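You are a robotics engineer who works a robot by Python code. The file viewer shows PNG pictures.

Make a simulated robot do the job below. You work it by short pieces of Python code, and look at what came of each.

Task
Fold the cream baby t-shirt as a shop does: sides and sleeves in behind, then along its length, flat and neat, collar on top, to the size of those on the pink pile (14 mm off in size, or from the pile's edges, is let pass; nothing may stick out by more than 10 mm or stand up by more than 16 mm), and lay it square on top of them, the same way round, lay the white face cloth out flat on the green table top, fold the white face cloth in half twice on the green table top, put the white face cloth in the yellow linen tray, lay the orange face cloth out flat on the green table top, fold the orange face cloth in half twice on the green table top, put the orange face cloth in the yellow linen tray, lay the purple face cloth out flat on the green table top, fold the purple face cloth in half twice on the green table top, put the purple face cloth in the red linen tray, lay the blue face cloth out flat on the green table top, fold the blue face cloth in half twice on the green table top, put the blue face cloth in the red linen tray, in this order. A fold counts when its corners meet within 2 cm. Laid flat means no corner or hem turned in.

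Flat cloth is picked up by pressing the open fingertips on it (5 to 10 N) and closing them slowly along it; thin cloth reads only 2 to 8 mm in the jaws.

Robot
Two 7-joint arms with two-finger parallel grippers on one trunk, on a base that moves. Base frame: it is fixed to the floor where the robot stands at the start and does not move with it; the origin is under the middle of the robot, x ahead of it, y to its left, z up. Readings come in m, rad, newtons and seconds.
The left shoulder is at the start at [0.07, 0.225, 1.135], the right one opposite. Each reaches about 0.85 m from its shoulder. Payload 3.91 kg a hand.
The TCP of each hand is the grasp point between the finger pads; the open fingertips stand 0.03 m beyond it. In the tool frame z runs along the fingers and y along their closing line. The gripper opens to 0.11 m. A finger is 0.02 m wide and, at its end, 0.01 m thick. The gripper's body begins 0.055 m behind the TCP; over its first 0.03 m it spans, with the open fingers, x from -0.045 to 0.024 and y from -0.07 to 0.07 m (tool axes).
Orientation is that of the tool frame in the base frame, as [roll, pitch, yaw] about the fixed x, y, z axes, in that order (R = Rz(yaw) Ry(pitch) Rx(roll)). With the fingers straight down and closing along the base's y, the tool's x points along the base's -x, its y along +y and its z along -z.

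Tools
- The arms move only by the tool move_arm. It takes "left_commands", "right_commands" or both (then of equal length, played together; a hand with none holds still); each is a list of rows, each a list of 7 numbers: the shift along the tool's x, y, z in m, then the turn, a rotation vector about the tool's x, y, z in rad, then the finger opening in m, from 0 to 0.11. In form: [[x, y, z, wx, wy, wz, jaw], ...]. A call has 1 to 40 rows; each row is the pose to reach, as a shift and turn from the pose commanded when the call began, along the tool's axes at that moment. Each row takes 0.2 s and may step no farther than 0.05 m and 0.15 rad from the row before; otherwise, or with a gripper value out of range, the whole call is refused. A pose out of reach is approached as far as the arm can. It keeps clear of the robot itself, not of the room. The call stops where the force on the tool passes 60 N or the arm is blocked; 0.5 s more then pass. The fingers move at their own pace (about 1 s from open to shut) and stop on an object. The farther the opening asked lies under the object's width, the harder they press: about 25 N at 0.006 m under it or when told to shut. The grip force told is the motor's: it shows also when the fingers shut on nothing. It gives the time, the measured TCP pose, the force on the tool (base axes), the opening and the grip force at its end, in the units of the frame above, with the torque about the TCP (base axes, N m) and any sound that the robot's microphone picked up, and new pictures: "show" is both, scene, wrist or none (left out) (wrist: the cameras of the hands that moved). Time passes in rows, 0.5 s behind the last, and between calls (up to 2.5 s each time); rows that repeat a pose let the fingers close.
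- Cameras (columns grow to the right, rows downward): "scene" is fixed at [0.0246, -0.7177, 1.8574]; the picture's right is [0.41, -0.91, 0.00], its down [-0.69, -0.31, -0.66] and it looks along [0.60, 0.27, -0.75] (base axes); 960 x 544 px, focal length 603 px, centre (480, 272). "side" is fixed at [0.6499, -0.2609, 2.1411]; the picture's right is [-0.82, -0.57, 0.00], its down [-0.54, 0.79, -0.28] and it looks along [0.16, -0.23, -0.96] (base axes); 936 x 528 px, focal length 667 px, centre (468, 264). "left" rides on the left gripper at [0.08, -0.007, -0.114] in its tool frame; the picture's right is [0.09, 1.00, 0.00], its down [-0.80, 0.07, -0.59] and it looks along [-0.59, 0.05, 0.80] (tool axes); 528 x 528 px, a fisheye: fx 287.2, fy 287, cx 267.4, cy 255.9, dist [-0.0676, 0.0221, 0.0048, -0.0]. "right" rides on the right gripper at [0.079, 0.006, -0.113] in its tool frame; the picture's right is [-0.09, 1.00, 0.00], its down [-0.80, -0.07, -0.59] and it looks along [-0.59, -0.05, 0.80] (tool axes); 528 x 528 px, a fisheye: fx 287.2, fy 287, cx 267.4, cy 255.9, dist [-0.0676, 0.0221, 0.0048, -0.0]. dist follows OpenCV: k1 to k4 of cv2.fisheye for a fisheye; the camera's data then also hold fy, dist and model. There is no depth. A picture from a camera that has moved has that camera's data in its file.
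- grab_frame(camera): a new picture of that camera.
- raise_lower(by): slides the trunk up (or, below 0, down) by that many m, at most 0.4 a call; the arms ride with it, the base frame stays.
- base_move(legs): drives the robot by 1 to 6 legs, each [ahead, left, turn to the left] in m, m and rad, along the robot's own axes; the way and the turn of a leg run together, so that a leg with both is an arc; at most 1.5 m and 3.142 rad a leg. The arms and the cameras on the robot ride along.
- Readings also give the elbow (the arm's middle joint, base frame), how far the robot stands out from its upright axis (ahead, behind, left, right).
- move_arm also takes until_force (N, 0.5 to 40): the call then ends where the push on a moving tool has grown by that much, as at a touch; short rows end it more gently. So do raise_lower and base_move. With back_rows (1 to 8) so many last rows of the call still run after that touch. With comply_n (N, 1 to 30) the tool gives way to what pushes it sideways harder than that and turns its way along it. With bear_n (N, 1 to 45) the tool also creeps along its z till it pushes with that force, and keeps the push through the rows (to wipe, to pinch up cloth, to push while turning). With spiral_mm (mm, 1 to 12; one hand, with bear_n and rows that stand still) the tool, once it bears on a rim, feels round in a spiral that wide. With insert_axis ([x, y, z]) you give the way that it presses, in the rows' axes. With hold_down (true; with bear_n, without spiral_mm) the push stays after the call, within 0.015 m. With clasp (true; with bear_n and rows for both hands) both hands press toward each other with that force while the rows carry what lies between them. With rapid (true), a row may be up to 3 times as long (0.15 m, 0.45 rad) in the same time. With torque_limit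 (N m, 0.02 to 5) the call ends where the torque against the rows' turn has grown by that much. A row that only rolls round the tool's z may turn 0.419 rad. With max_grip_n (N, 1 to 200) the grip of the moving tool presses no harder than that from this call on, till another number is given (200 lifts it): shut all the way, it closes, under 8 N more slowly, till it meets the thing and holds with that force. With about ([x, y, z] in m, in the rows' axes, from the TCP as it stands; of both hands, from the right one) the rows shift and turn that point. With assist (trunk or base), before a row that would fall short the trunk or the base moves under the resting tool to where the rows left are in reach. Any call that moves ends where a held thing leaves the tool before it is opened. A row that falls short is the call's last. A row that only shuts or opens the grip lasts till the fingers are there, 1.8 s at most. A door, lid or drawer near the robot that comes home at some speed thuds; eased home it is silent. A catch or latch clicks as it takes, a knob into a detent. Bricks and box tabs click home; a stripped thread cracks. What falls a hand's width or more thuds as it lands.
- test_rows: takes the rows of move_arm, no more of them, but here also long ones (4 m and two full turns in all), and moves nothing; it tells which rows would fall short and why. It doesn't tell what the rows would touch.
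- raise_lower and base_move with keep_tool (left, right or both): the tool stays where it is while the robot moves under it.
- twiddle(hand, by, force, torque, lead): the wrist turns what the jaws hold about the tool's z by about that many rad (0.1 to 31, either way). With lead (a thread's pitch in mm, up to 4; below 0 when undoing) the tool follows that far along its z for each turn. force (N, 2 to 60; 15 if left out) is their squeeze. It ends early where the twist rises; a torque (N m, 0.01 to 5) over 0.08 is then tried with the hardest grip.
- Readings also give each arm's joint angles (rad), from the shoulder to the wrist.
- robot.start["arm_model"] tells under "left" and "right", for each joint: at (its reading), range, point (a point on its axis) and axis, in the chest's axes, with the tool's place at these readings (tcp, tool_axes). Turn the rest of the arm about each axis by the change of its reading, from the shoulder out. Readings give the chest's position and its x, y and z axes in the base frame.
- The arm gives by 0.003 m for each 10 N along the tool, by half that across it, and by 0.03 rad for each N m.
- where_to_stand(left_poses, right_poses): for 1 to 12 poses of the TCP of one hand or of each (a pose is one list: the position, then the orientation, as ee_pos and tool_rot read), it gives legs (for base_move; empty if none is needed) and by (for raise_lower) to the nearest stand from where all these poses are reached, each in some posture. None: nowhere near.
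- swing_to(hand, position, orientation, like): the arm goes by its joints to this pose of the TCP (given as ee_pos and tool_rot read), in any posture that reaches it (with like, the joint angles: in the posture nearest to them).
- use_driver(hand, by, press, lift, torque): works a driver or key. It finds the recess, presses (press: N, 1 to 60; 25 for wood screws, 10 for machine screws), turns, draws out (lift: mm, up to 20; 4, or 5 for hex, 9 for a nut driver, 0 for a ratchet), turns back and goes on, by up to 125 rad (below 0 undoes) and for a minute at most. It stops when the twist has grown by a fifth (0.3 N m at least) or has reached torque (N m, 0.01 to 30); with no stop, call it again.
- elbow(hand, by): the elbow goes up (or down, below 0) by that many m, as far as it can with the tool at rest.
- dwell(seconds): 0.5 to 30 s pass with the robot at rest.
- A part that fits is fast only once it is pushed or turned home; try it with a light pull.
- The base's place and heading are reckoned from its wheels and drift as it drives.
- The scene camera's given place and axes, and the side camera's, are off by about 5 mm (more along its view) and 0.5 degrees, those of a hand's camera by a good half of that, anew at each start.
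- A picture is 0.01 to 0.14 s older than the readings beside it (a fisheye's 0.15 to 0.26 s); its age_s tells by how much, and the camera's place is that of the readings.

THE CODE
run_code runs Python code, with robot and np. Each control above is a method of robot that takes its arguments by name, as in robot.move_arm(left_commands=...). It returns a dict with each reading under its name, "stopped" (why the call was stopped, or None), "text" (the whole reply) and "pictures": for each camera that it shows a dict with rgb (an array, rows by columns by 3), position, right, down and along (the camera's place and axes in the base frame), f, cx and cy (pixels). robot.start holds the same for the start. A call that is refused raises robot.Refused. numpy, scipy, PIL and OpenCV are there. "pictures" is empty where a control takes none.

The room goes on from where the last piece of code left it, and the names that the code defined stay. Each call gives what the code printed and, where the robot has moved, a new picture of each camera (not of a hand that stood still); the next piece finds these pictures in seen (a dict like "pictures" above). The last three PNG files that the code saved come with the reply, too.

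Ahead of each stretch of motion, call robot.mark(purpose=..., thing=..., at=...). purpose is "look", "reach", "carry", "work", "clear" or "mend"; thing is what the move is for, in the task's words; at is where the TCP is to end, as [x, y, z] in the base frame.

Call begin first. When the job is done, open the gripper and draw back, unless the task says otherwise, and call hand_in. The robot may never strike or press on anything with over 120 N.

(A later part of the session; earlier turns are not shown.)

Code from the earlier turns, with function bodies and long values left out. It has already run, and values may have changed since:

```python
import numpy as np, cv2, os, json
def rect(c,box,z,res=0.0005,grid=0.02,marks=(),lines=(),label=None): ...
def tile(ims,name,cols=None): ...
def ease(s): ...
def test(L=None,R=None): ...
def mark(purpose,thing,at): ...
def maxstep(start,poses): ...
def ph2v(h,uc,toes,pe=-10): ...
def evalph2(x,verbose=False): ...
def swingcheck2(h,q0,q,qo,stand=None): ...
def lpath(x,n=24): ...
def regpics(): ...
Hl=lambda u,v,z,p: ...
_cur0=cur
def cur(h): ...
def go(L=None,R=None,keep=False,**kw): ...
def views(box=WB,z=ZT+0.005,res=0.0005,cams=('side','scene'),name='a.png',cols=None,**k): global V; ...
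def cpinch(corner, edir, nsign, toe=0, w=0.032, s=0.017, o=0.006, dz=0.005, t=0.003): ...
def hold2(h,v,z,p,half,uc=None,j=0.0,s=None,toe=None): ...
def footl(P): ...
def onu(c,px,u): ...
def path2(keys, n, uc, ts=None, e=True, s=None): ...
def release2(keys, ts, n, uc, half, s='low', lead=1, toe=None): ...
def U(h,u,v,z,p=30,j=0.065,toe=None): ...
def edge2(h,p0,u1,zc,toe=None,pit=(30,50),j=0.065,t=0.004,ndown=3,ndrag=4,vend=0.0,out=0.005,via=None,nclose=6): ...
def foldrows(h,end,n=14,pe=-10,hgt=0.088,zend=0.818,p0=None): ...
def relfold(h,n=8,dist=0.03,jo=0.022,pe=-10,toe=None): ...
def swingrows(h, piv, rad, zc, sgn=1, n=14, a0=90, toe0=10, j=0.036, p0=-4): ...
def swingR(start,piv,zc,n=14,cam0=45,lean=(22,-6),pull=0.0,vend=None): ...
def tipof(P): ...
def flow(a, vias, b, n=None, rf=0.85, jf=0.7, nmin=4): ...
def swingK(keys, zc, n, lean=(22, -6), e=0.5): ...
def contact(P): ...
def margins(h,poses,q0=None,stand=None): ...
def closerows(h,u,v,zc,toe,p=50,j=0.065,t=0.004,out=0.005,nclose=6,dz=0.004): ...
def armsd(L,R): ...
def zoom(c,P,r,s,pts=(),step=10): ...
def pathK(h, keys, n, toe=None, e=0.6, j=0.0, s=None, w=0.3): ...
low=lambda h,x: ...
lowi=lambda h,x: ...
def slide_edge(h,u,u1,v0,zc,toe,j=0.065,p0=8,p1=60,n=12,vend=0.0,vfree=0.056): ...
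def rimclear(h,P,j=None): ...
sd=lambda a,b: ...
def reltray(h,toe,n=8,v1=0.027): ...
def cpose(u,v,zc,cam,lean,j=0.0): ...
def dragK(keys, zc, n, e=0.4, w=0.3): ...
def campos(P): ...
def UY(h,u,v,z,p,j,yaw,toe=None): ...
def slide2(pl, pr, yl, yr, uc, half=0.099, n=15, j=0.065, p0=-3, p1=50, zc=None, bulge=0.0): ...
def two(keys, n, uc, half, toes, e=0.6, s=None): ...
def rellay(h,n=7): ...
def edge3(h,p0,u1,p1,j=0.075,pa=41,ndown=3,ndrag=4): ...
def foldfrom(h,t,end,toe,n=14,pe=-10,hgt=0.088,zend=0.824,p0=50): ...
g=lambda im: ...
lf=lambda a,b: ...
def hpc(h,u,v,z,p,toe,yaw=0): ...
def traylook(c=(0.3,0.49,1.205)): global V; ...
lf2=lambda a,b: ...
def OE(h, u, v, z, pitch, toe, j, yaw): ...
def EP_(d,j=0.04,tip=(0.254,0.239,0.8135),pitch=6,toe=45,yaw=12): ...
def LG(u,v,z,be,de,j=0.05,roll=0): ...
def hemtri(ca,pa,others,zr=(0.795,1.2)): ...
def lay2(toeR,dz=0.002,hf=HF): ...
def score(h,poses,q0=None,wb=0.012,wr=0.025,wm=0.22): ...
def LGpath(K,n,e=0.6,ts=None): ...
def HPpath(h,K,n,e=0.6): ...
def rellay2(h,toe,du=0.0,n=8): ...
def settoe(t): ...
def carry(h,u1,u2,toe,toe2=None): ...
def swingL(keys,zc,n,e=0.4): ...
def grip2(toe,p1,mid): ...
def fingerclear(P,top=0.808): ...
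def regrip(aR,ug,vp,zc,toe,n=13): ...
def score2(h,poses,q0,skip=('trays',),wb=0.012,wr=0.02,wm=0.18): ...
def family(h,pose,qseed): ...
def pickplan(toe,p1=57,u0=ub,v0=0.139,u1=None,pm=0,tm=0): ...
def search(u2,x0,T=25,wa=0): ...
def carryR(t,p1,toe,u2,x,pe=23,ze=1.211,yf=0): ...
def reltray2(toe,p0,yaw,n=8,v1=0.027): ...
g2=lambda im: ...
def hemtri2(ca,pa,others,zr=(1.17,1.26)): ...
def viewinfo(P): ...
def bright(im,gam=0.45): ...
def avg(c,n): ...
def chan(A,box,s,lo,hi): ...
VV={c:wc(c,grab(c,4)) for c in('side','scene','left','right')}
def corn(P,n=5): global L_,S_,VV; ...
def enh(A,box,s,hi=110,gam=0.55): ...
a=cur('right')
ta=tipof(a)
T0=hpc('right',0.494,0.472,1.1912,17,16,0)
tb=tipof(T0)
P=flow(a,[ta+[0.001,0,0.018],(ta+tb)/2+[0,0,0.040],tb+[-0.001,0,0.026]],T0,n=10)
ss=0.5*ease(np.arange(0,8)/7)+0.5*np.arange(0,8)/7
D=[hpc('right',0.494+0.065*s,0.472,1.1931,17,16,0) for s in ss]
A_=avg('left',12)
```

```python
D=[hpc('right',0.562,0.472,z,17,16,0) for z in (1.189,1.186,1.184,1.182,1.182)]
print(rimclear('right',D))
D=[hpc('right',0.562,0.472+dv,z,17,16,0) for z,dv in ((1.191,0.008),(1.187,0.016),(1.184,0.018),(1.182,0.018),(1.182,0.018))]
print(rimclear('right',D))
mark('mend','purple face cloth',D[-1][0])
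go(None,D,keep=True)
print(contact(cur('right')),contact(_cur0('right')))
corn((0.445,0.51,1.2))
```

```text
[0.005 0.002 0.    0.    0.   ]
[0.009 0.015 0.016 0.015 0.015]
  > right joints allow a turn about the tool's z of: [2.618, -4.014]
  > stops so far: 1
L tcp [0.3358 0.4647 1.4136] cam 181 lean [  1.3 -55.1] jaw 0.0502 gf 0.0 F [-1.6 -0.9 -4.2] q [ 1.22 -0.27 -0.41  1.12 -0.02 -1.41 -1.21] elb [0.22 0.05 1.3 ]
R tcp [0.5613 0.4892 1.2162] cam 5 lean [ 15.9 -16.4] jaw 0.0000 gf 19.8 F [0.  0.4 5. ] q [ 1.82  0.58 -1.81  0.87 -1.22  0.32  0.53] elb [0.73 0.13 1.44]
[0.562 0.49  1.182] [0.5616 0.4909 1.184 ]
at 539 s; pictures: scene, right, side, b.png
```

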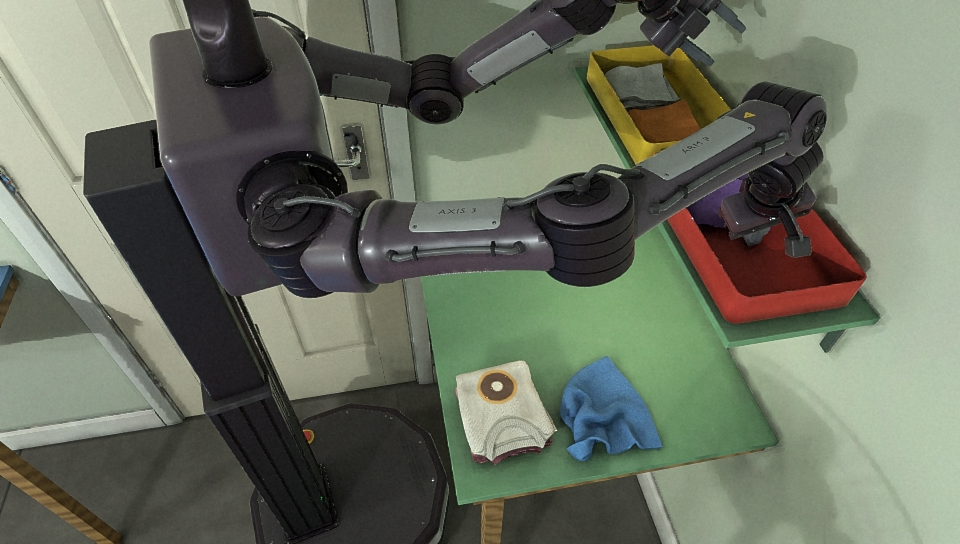

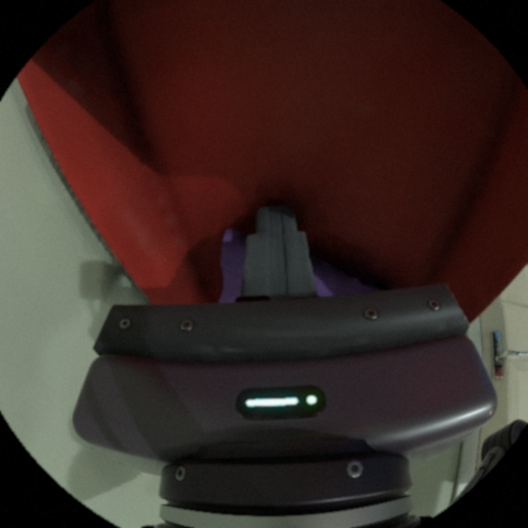

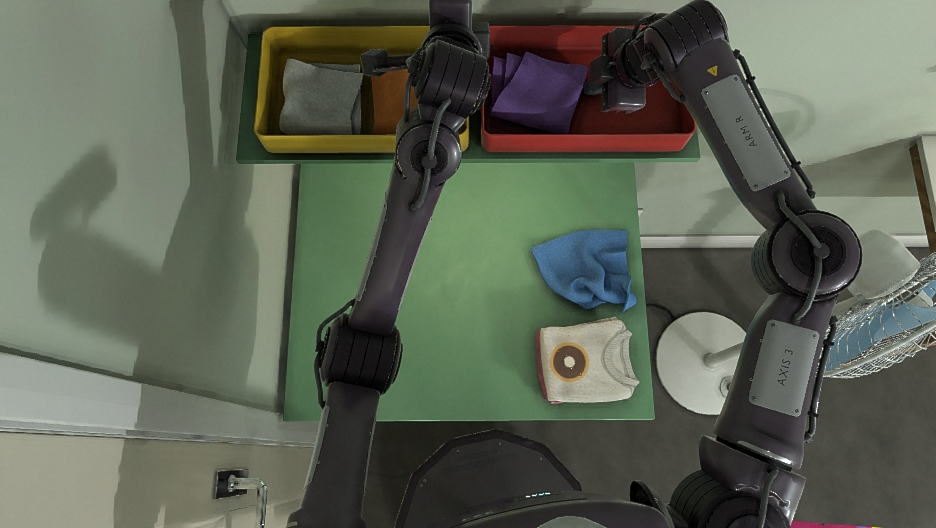

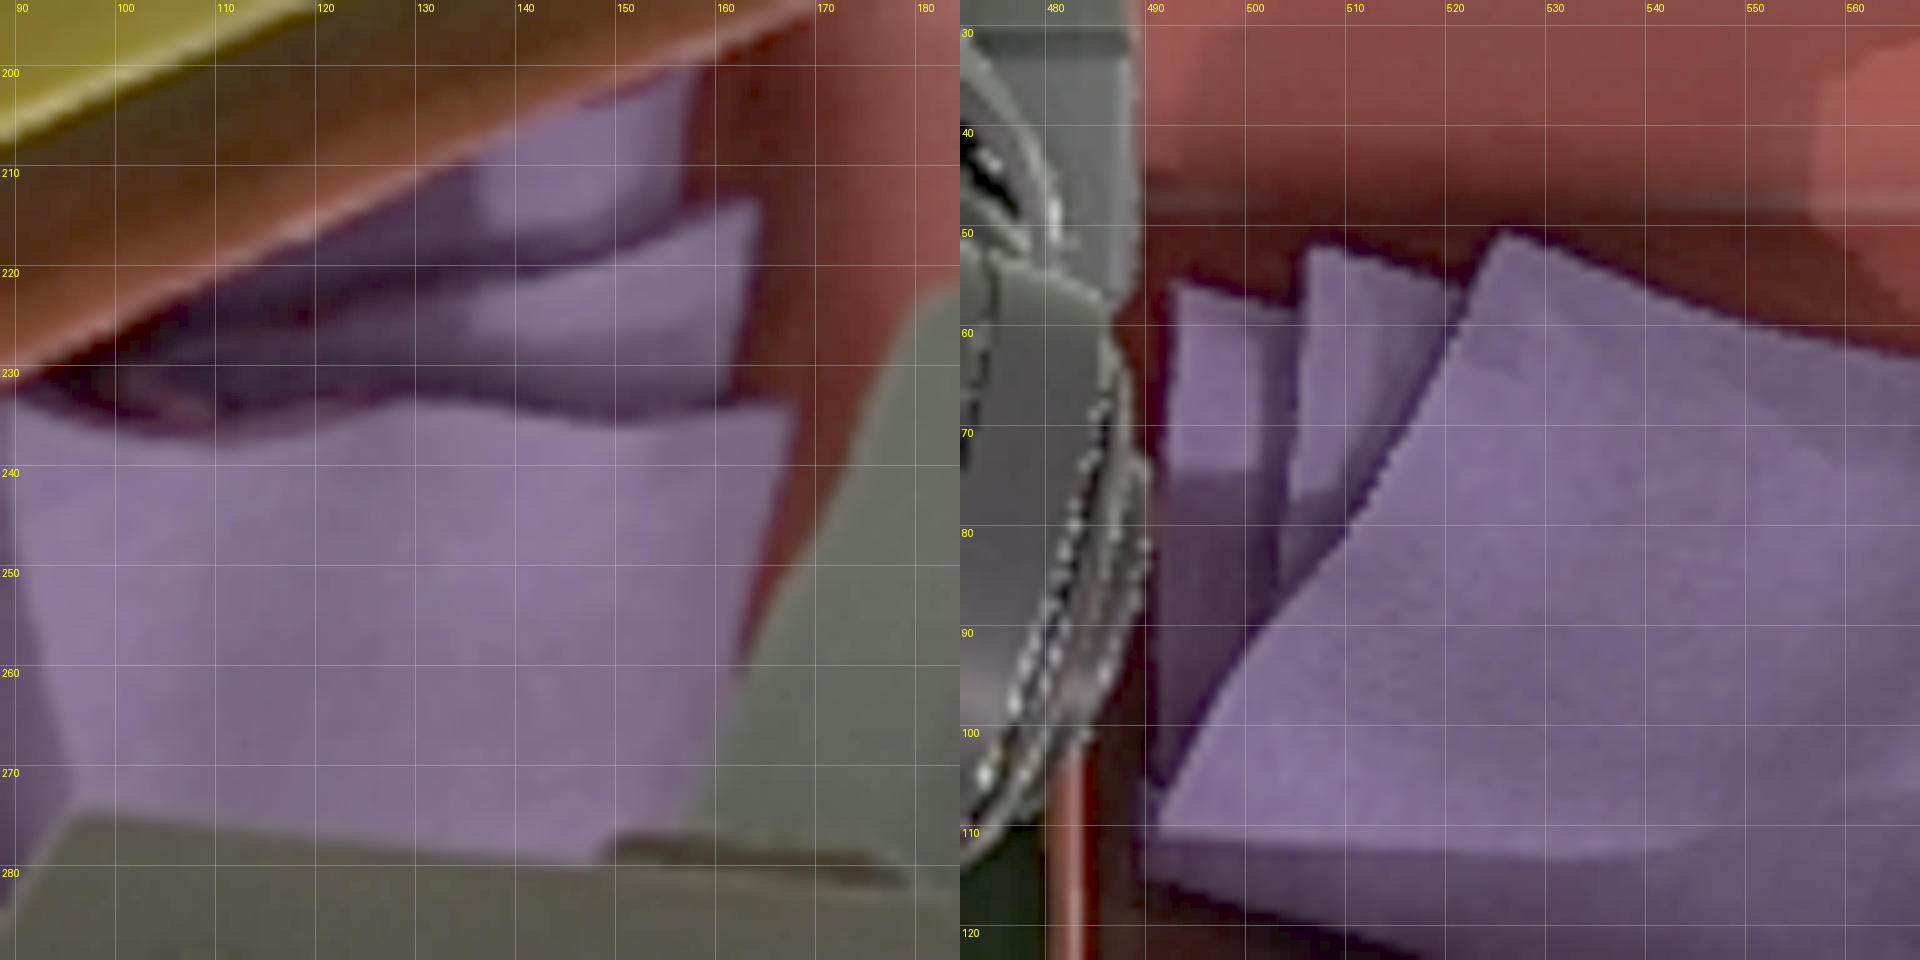

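```python
a=cur('right');ta=tipof(a)
T0=hpc('right',0.4165,0.529,1.1872,20,16,0);tb=tipof(T0)
P=flow(a,[ta+[0.002,0.001,0.03],ta+[-0.025,0.008,0.062],tb+[0.03,-0.008,0.056],tb+[0.003,0,0.028]],T0,n=12)
print(maxstep(a,P),margins('right',P),rimclear('right',P),armsd([cur('left')]*12,P).min(),tb)
mark('mend','purple face cloth',T0[0])
go(None,P+[T0],keep=True)
corn((0.445,0.51,1.2));print(contact(cur('right')),contact(_cur0('right')))
```

```text
0.6387857872693083 mar 0.18@3 j4 body 0.028@10 err 0.000 back 0.037 shelf 0.009 trays -0.020 q [ 1.74 -0.03 -2.27  0.23 -0.99  0.77  0.76] [0.018 0.026 0.042 0.061 0.064 0.066 0.069 0.072 0.065 0.057 0.052 0.049] 0.016 [0.408  0.5356 1.1922]
  > right joints allow a turn about the tool's z of: [2.094, -4.189]
  > stops so far: 1
L tcp [0.3354 0.4643 1.4132] cam 181 lean [  1.3 -55.1] jaw 0.0502 gf 0.0 F [-1.4  0.4 -3.1] q [ 1.22 -0.27 -0.41  1.13 -0.02 -1.4  -1.21] elb [0.22 0.05 1.3 ]
R tcp [0.4149 0.5291 1.2222] cam 6 lean [ 15.8 -19.5] jaw 0.0000 gf 19.5 F [1.2 0.  5.5] q [ 1.78  0.01 -2.26  0.32 -0.97  0.72  0.8 ] elb [0.56 0.14 1.43]
[0.4165 0.529  1.1872] [0.4153 0.5325 1.1901]
at 541 s; pictures: scene, right, side, b.png
```

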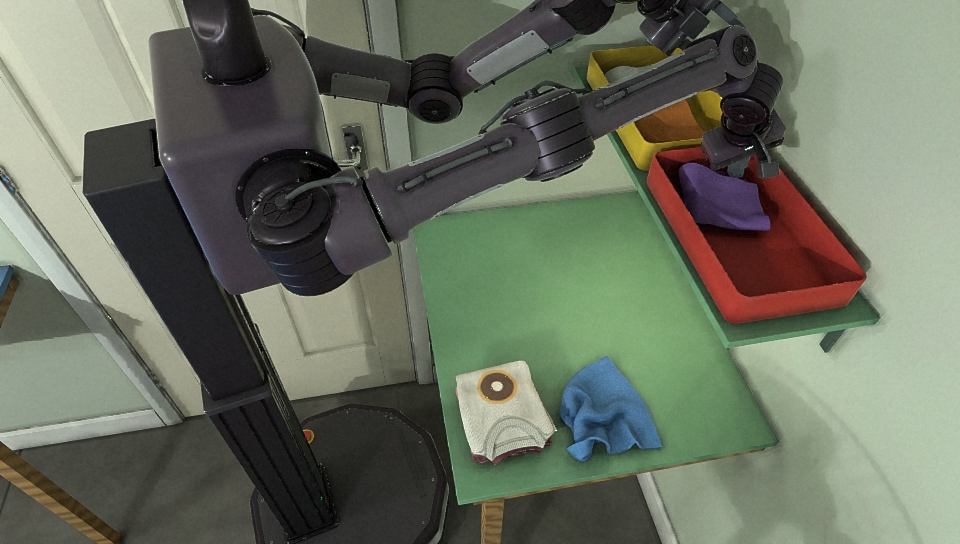

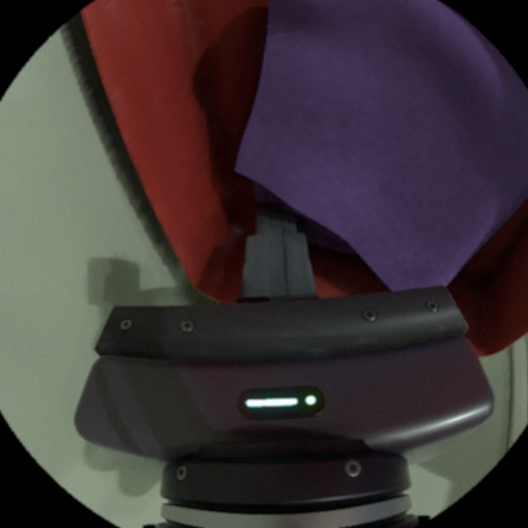

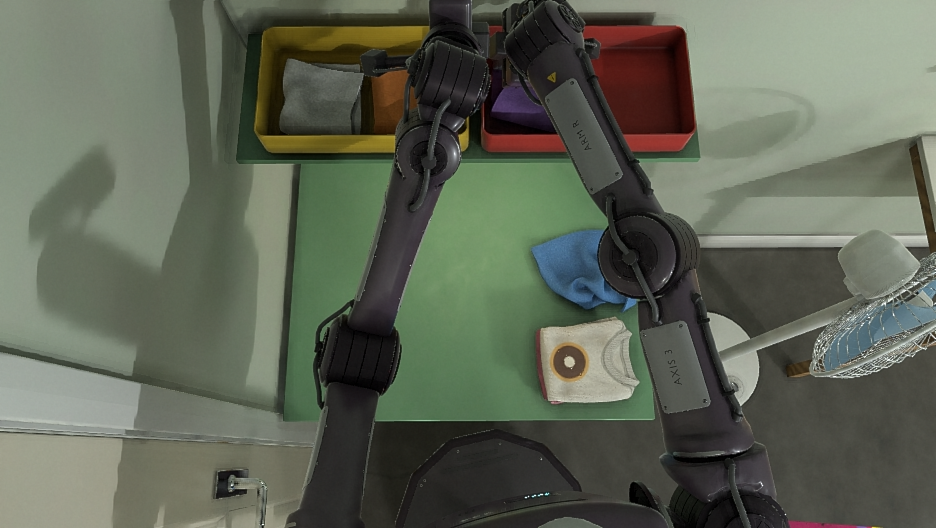

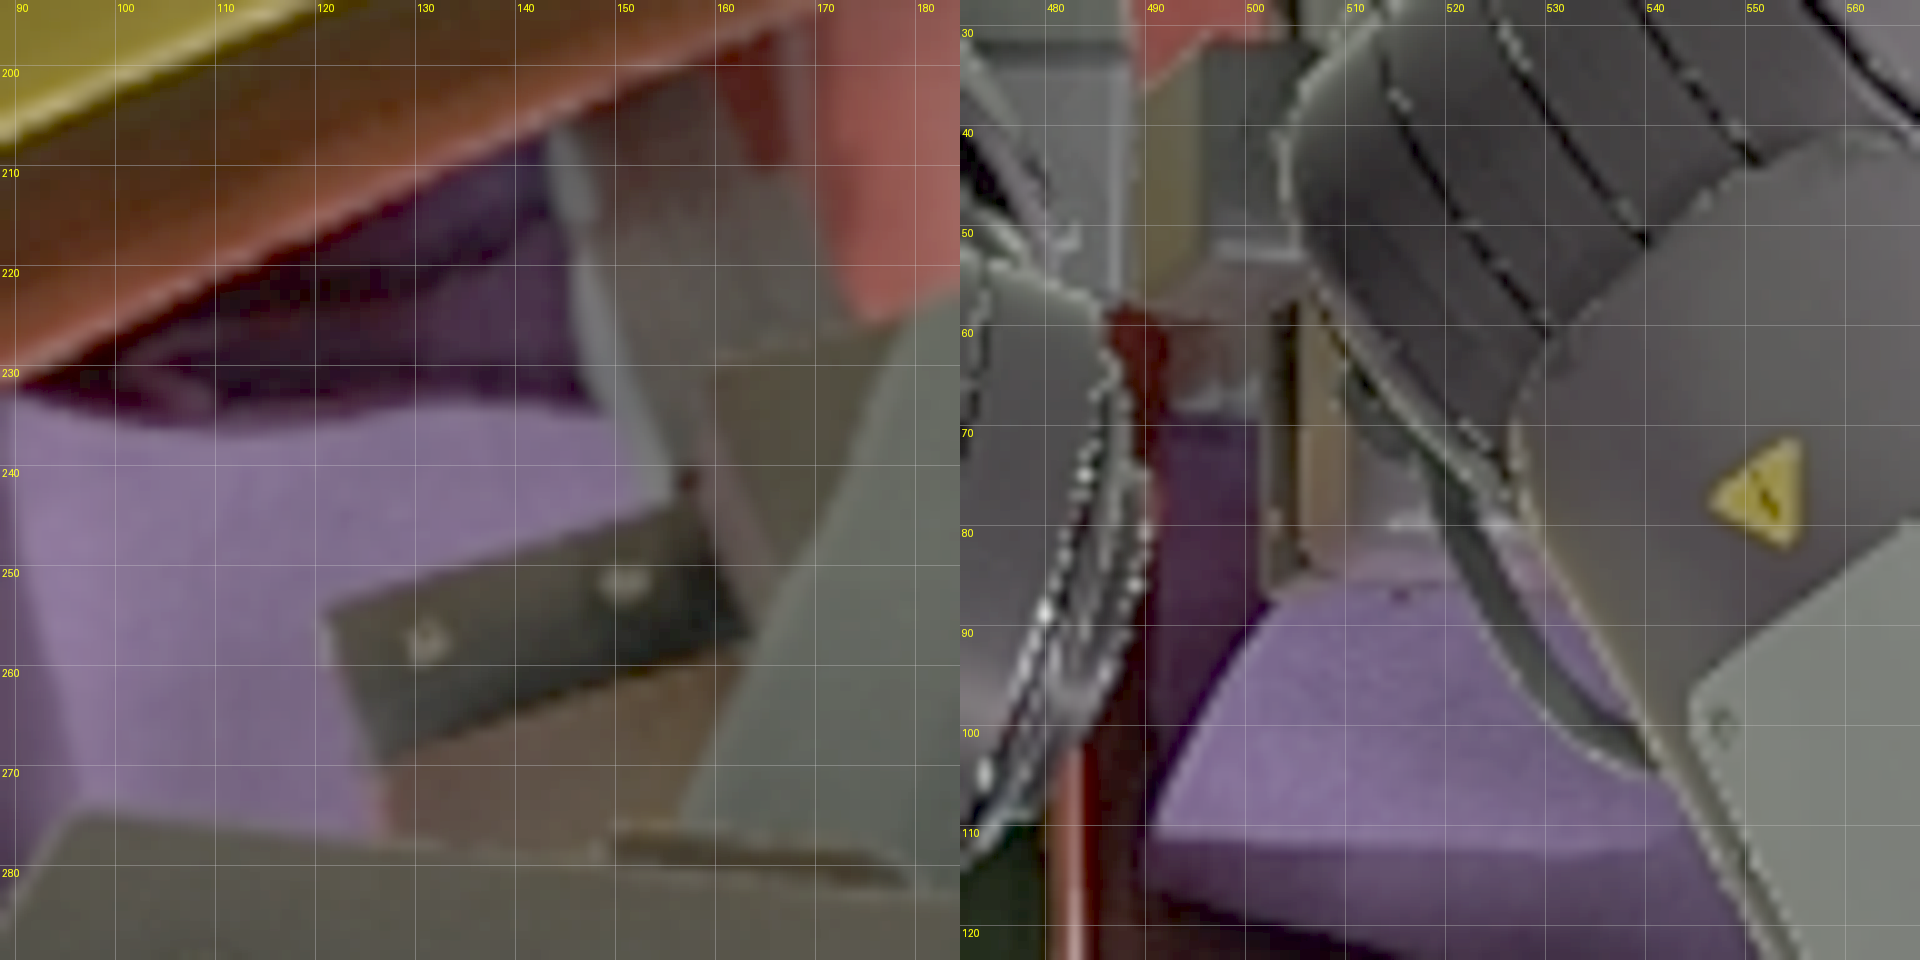

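```python
D=[hpc('right',0.4165+0.011*s,0.530+0.003*s,1.1885,20,16,0) for s in (0.05,0.4,0.8,1)]
a=D[-1];ta=tipof(a)
T0=hpc('right',0.532,0.492,1.245,18,16,0);tb=tipof(T0)
P=flow(a,[ta+[-0.001,0,0.02],ta+[0.010,-0.006,0.048],(ta+tb)/2+[0,0,0.036]],T0,n=10)
print(maxstep(cur('right'),D+P),margins('right',D+P),rimclear('right',D+P),armsd([cur('left')]*14,D+P))
print(test(None,D+P))
```

```text
0.4955386506981214 mar 0.16@6 j2 body 0.030@5 err 0.000 back 0.033 shelf 0.011 trays -0.020 q [ 1.93  0.46 -1.92  0.76 -1.25  0.45  0.57] [0.051 0.052 0.053 0.053 0.056 0.061 0.067 0.073 0.076 0.076 0.073 0.07  0.065 0.062] [0.023 0.026 0.03  0.032 0.029 0.026 0.028 0.036 0.055 0.082 0.106 0.125 0.139 0.147]
every row is in reach
at 541 s; pictures: scene, side
```

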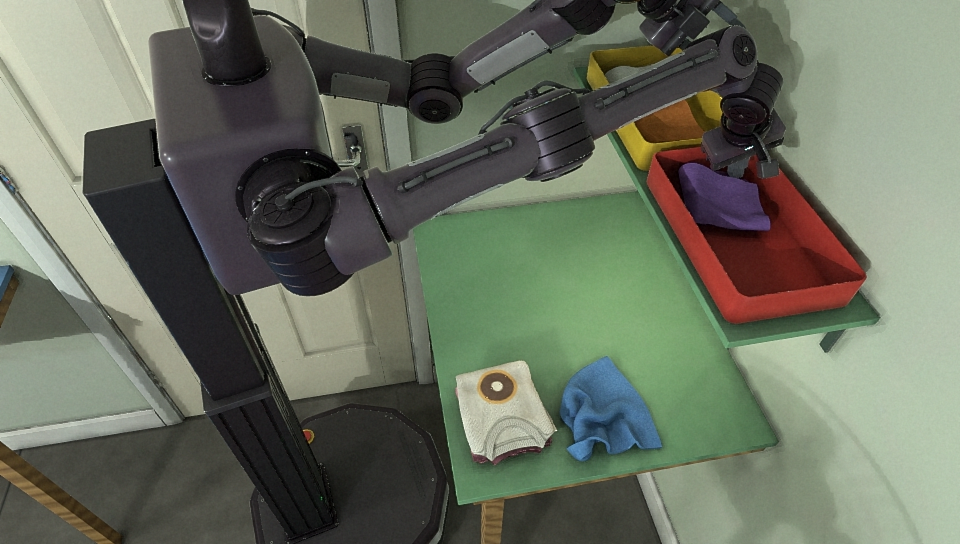

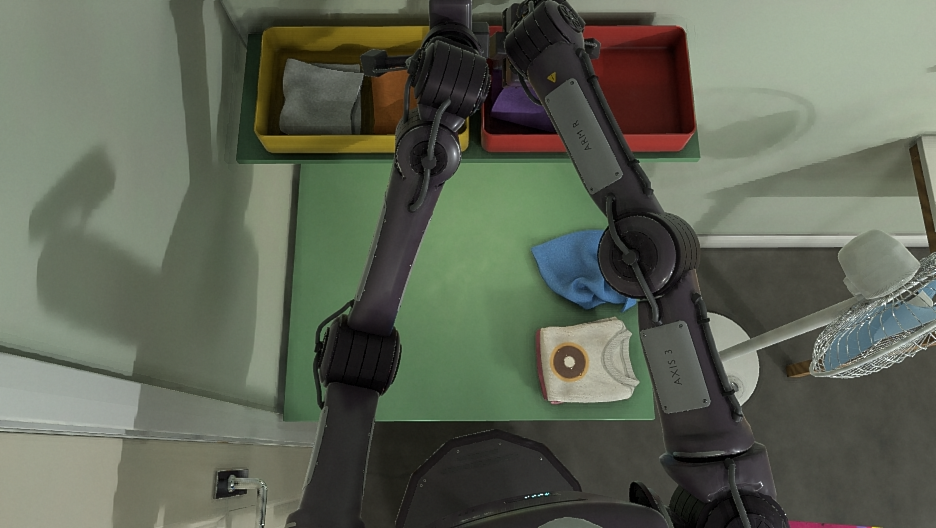

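```python
mark('mend','purple face cloth',T0[0])
go(None,D+P)
corn((0.445,0.51,1.2))
A_=avg('left',12);B_=avg('side',12);tile([enh(A_,(110,190,180,245),14,hi=90),enh(B_,(482,40,552,95),14,hi=110)],'c.png',2)
```

```text
> right joints allow a turn about the tool's z of: [2.618, -4.014]
  > stops so far: 1
L tcp [0.3355 0.4656 1.4126] cam 181 lean [  1.3 -55.1] jaw 0.0502 gf 0.1 F [-2.3 -1.  -2.9] q [ 1.22 -0.27 -0.41  1.13 -0.02 -1.4  -1.21] elb [0.22 0.05 1.3 ]
R tcp [0.5317 0.4904 1.2777] cam 5 lean [ 15.8 -17.3] jaw 0.0000 gf 19.9 F [-2.   1.1  0.7] q [ 1.99  0.47 -2.    0.84 -1.2   0.48  0.64] elb [0.7  0.13 1.48]
at 545 s; pictures: scene, right, side, b.png, c.png
```

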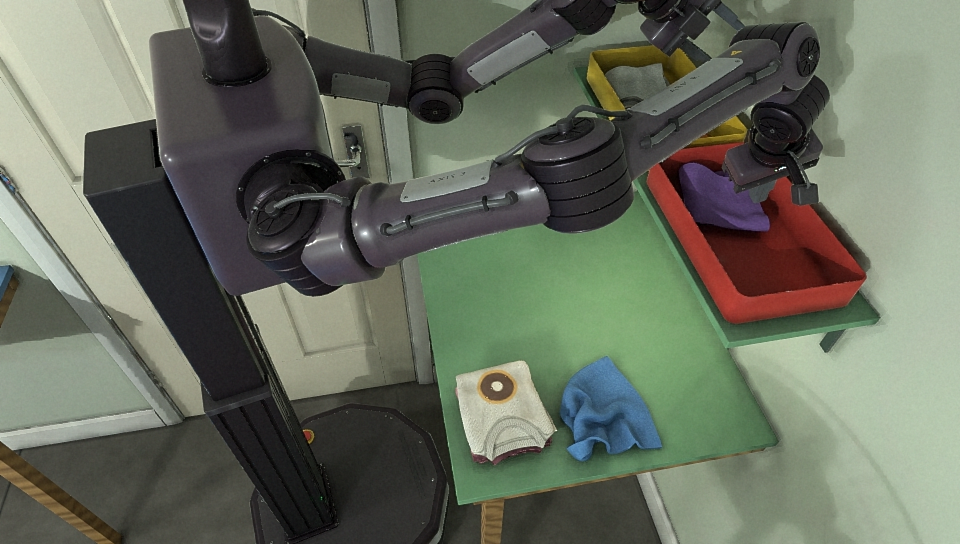

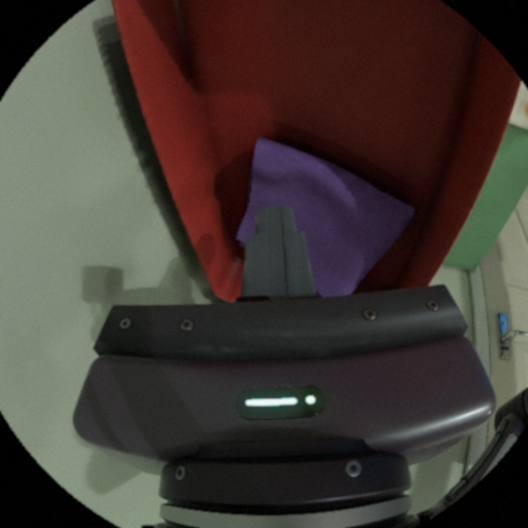

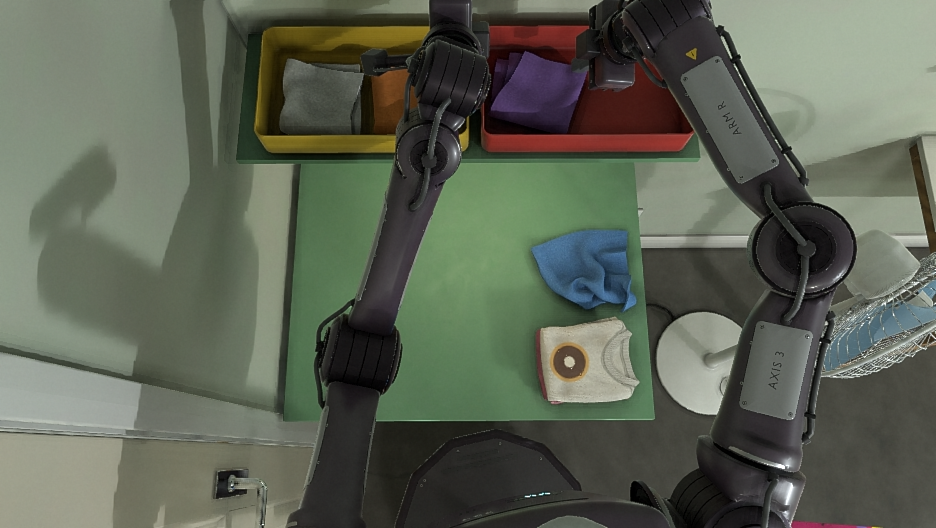

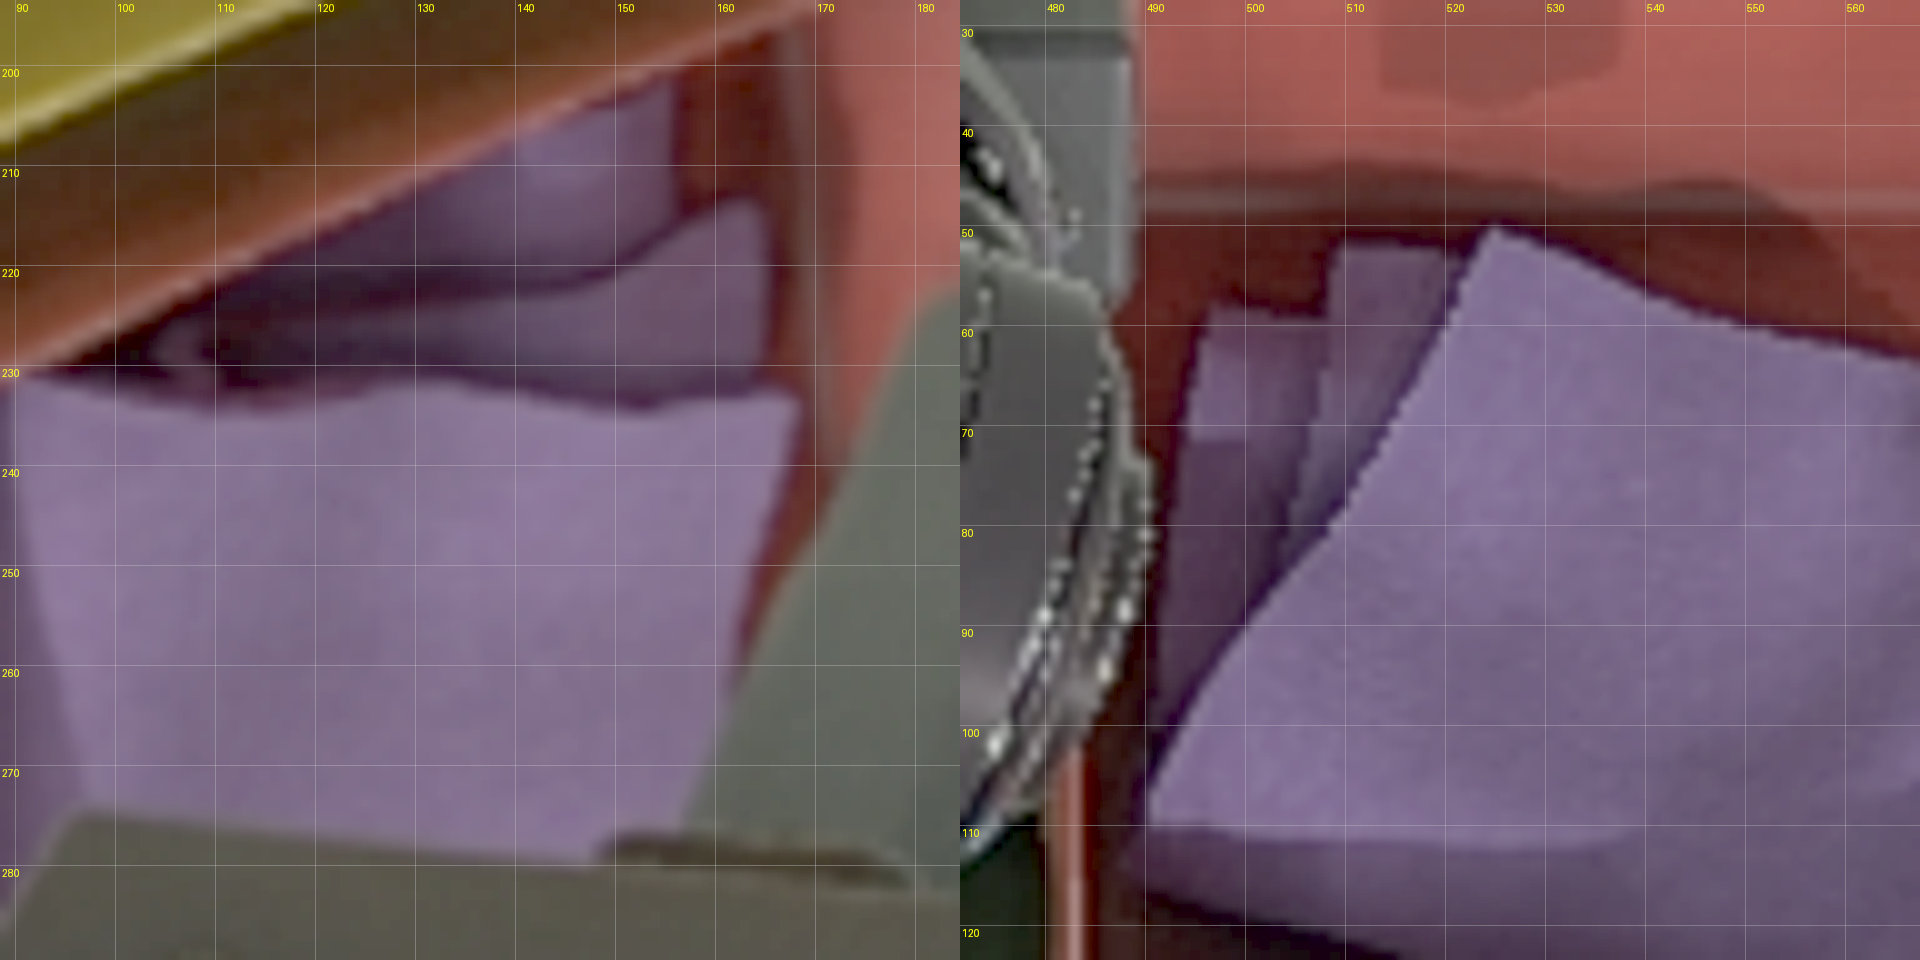

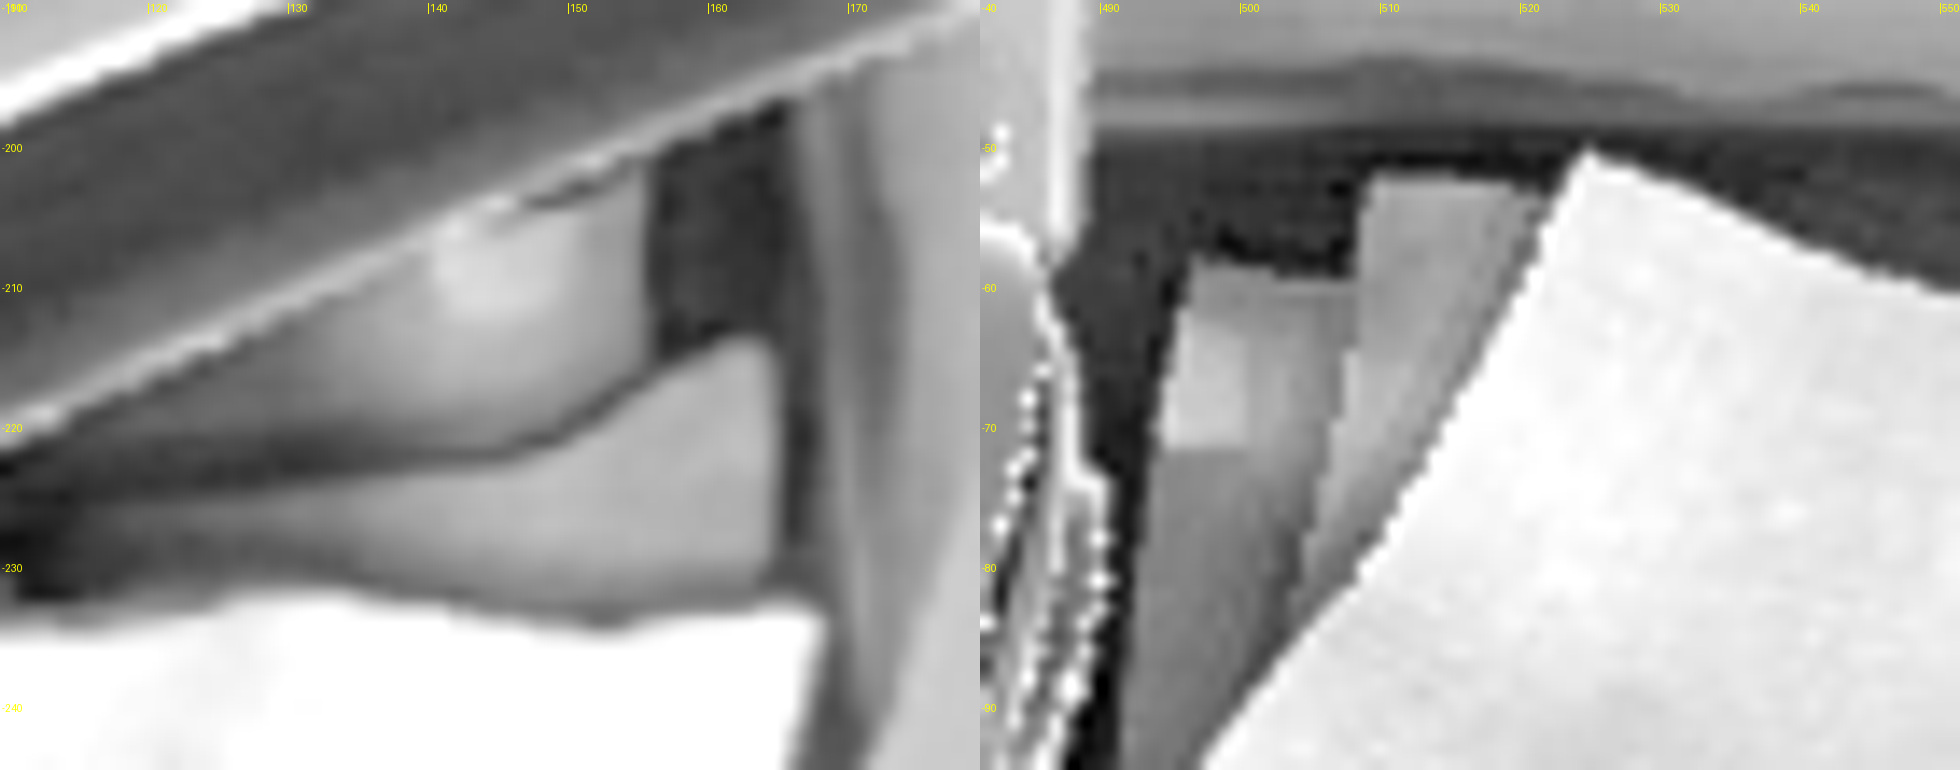

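```python
tile([bright(rect(VV[c],(0.37,0.37,0.62,0.60),1.203,0.0003,label=c),0.7) for c in ('right','side','scene','left')],'c.png',2)
a=cur('right');ta=tipof(a)
T0=hpc('right',0.484,0.436,1.1962,14,16,0);tb=tipof(T0)
P=flow(a,[tb+[0.004,0.006,0.030]],T0,n=7)
ss=0.5*ease(np.arange(1,8)/7)+0.5*np.arange(1,8)/7
D=[hpc('right',0.484+0.06*s,0.436-0.003*s,1.196,14,16,0) for s in ss]
print(maxstep(a,P+D),margins('right',P+D),rimclear('right',P+D),armsd([cur('left')]*14,P+D).min(),test(None,P+D))
```

```text
0.43256610391963346 mar 0.25@2 j4 body 0.056@0 err 0.000 shelf 0.018 trays -0.020 q [ 1.94  0.69 -1.93  1.19 -1.19  0.36  0.76] [0.061 0.06  0.049 0.036 0.028 0.015 0.008 0.007 0.007 0.007 0.006 0.006 0.005 0.005] 0.107 every row is in reach
at 545 s; pictures: scene, side, c.png
```

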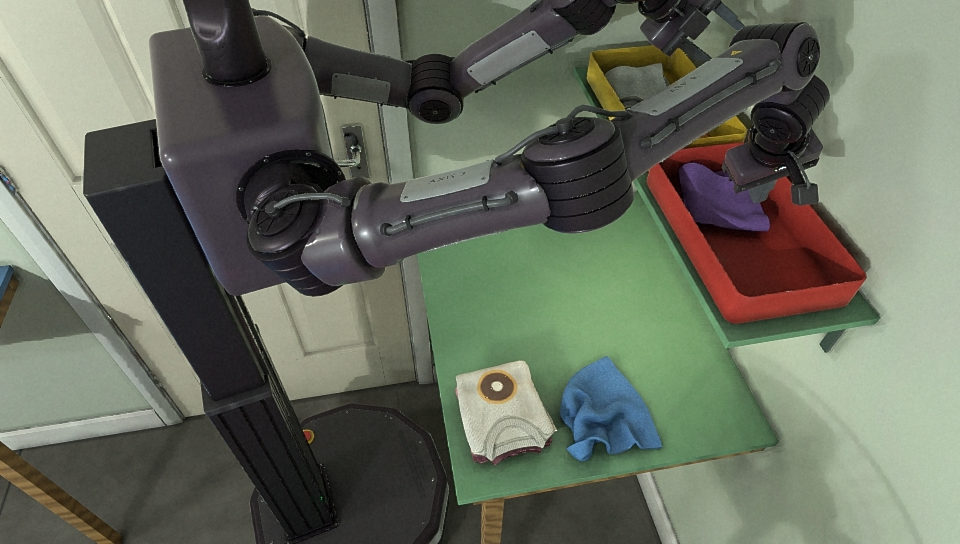

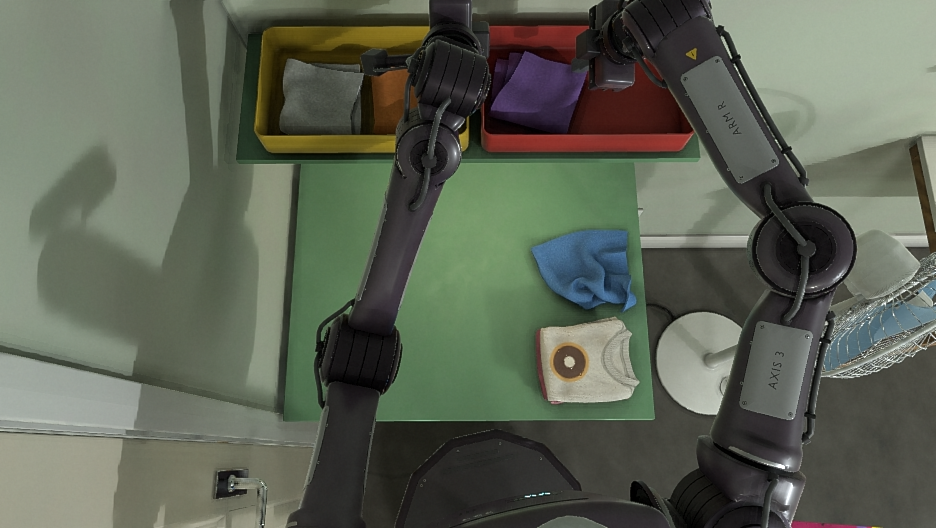

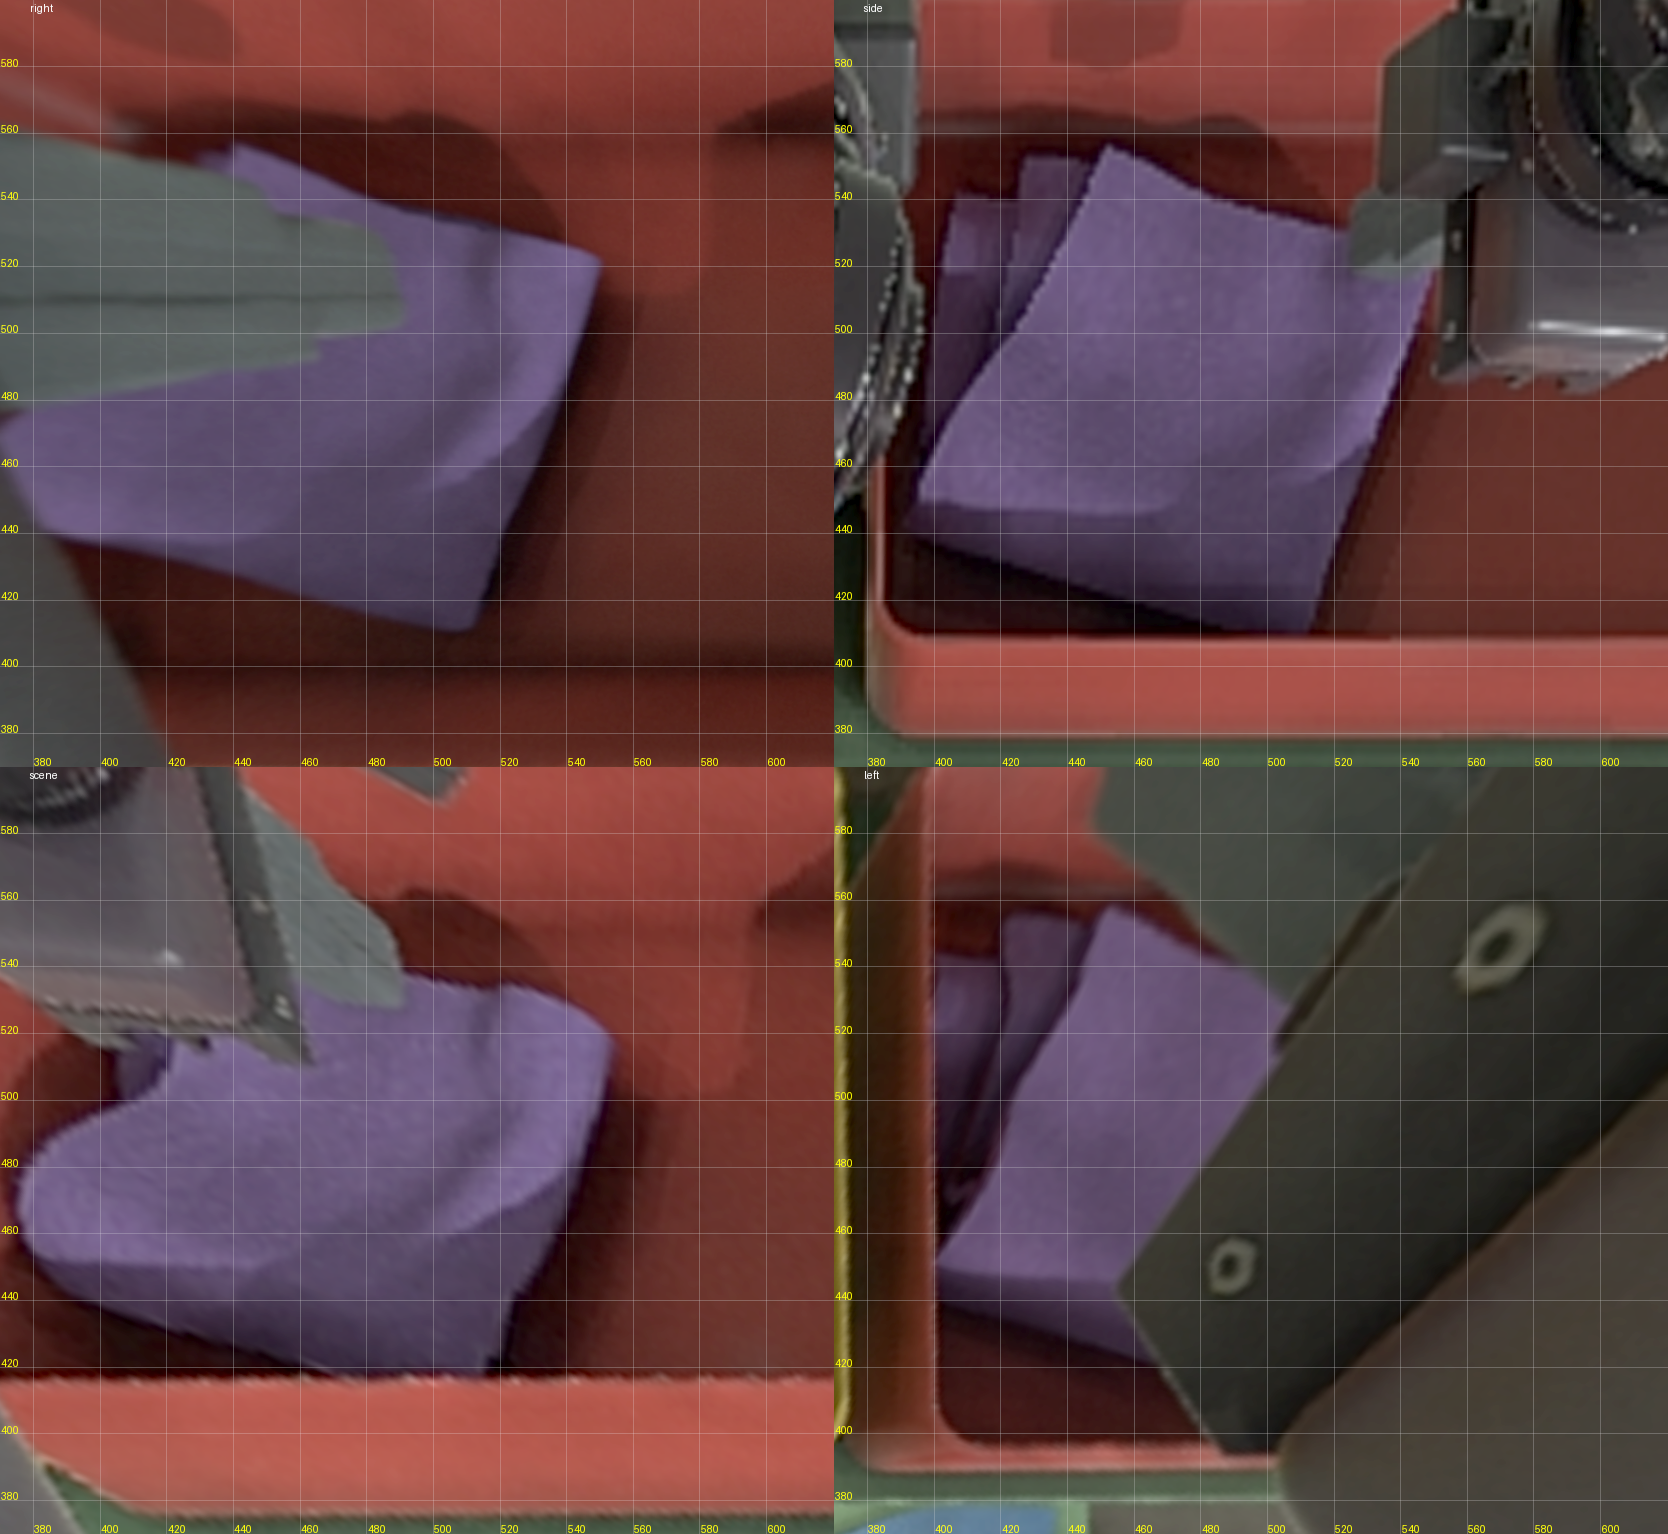

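```python
T0=hpc('right',0.487,0.431,1.1962,9,17,0);tb=tipof(T0)
P=flow(a,[tb+[0.004,0.006,0.030]],T0,n=7)
ss=0.5*ease(np.arange(1,8)/7)+0.5*np.arange(1,8)/7
D=[hpc('right',0.487+0.055*s,0.431-0.002*s,1.196,9,17,0) for s in ss]
m_=margins('right',P+D);rc=rimclear('right',P+D);print(m_,rc)
assert rc.min()>0.006 and float(m_.split()[1].split('@')[0])>0.1
mark('mend','purple face cloth',D[-1][0])
go(None,P+D,keep=True)
corn((0.465,0.50,1.2));print(contact(cur('right')),contact(_cur0('right')))
```

```text
mar 0.22@4 j4 body 0.056@0 err 0.000 shelf 0.018 trays -0.020 q [ 1.94  0.63 -1.95  1.08 -1.24  0.48  0.72] [0.062 0.062 0.046 0.033 0.025 0.016 0.008 0.008 0.007 0.007 0.007 0.007 0.007 0.006]
Traceback (most recent call last):
  File "code343", line 6, in <module>
    assert rc.min()>0.006 and float(m_.split()[1].split('@')[0])>0.1
           ^^^^^^^^^^^^^^^^^^^^^^^^^^^^^^^^^^^^^^^^^^^^^^^^^^^^^^^^^
AssertionError
at 545 s; pictures: none, as the robot has not moved
```

```python
print(rimclear('right',P+D,j=0.0))
mark('mend','purple face cloth',D[-1][0])
go(None,P+D,keep=True)
corn((0.465,0.50,1.2));print(contact(cur('right')),contact(_cur0('right')))
```

```text
[0.062 0.062 0.052 0.039 0.03  0.02  0.013 0.012 0.012 0.012 0.012 0.011 0.011 0.011]
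  > right joints allow a turn about the tool's z of: [2.269, -4.014]
  > stops so far: 1
L tcp [0.3355 0.4652 1.4128] cam 181 lean [  1.3 -55.1] jaw 0.0502 gf 0.1 F [-3.1 -0.8 -3.3] q [ 1.22 -0.27 -0.41  1.12 -0.02 -1.4  -1.21] elb [0.22 0.05 1.3 ]
R tcp [0.5418 0.4303 1.2282] cam 3 lean [17.  -8.8] jaw 0.0000 gf 19.8 F [-0.7 -1.3  1.3] q [ 1.96  0.64 -1.95  1.11 -1.24  0.46  0.74] elb [0.75 0.12 1.47]
[0.542 0.429 1.196] [0.5415 0.4286 1.1962]
at 548 s; pictures: scene, right, side, b.png
```

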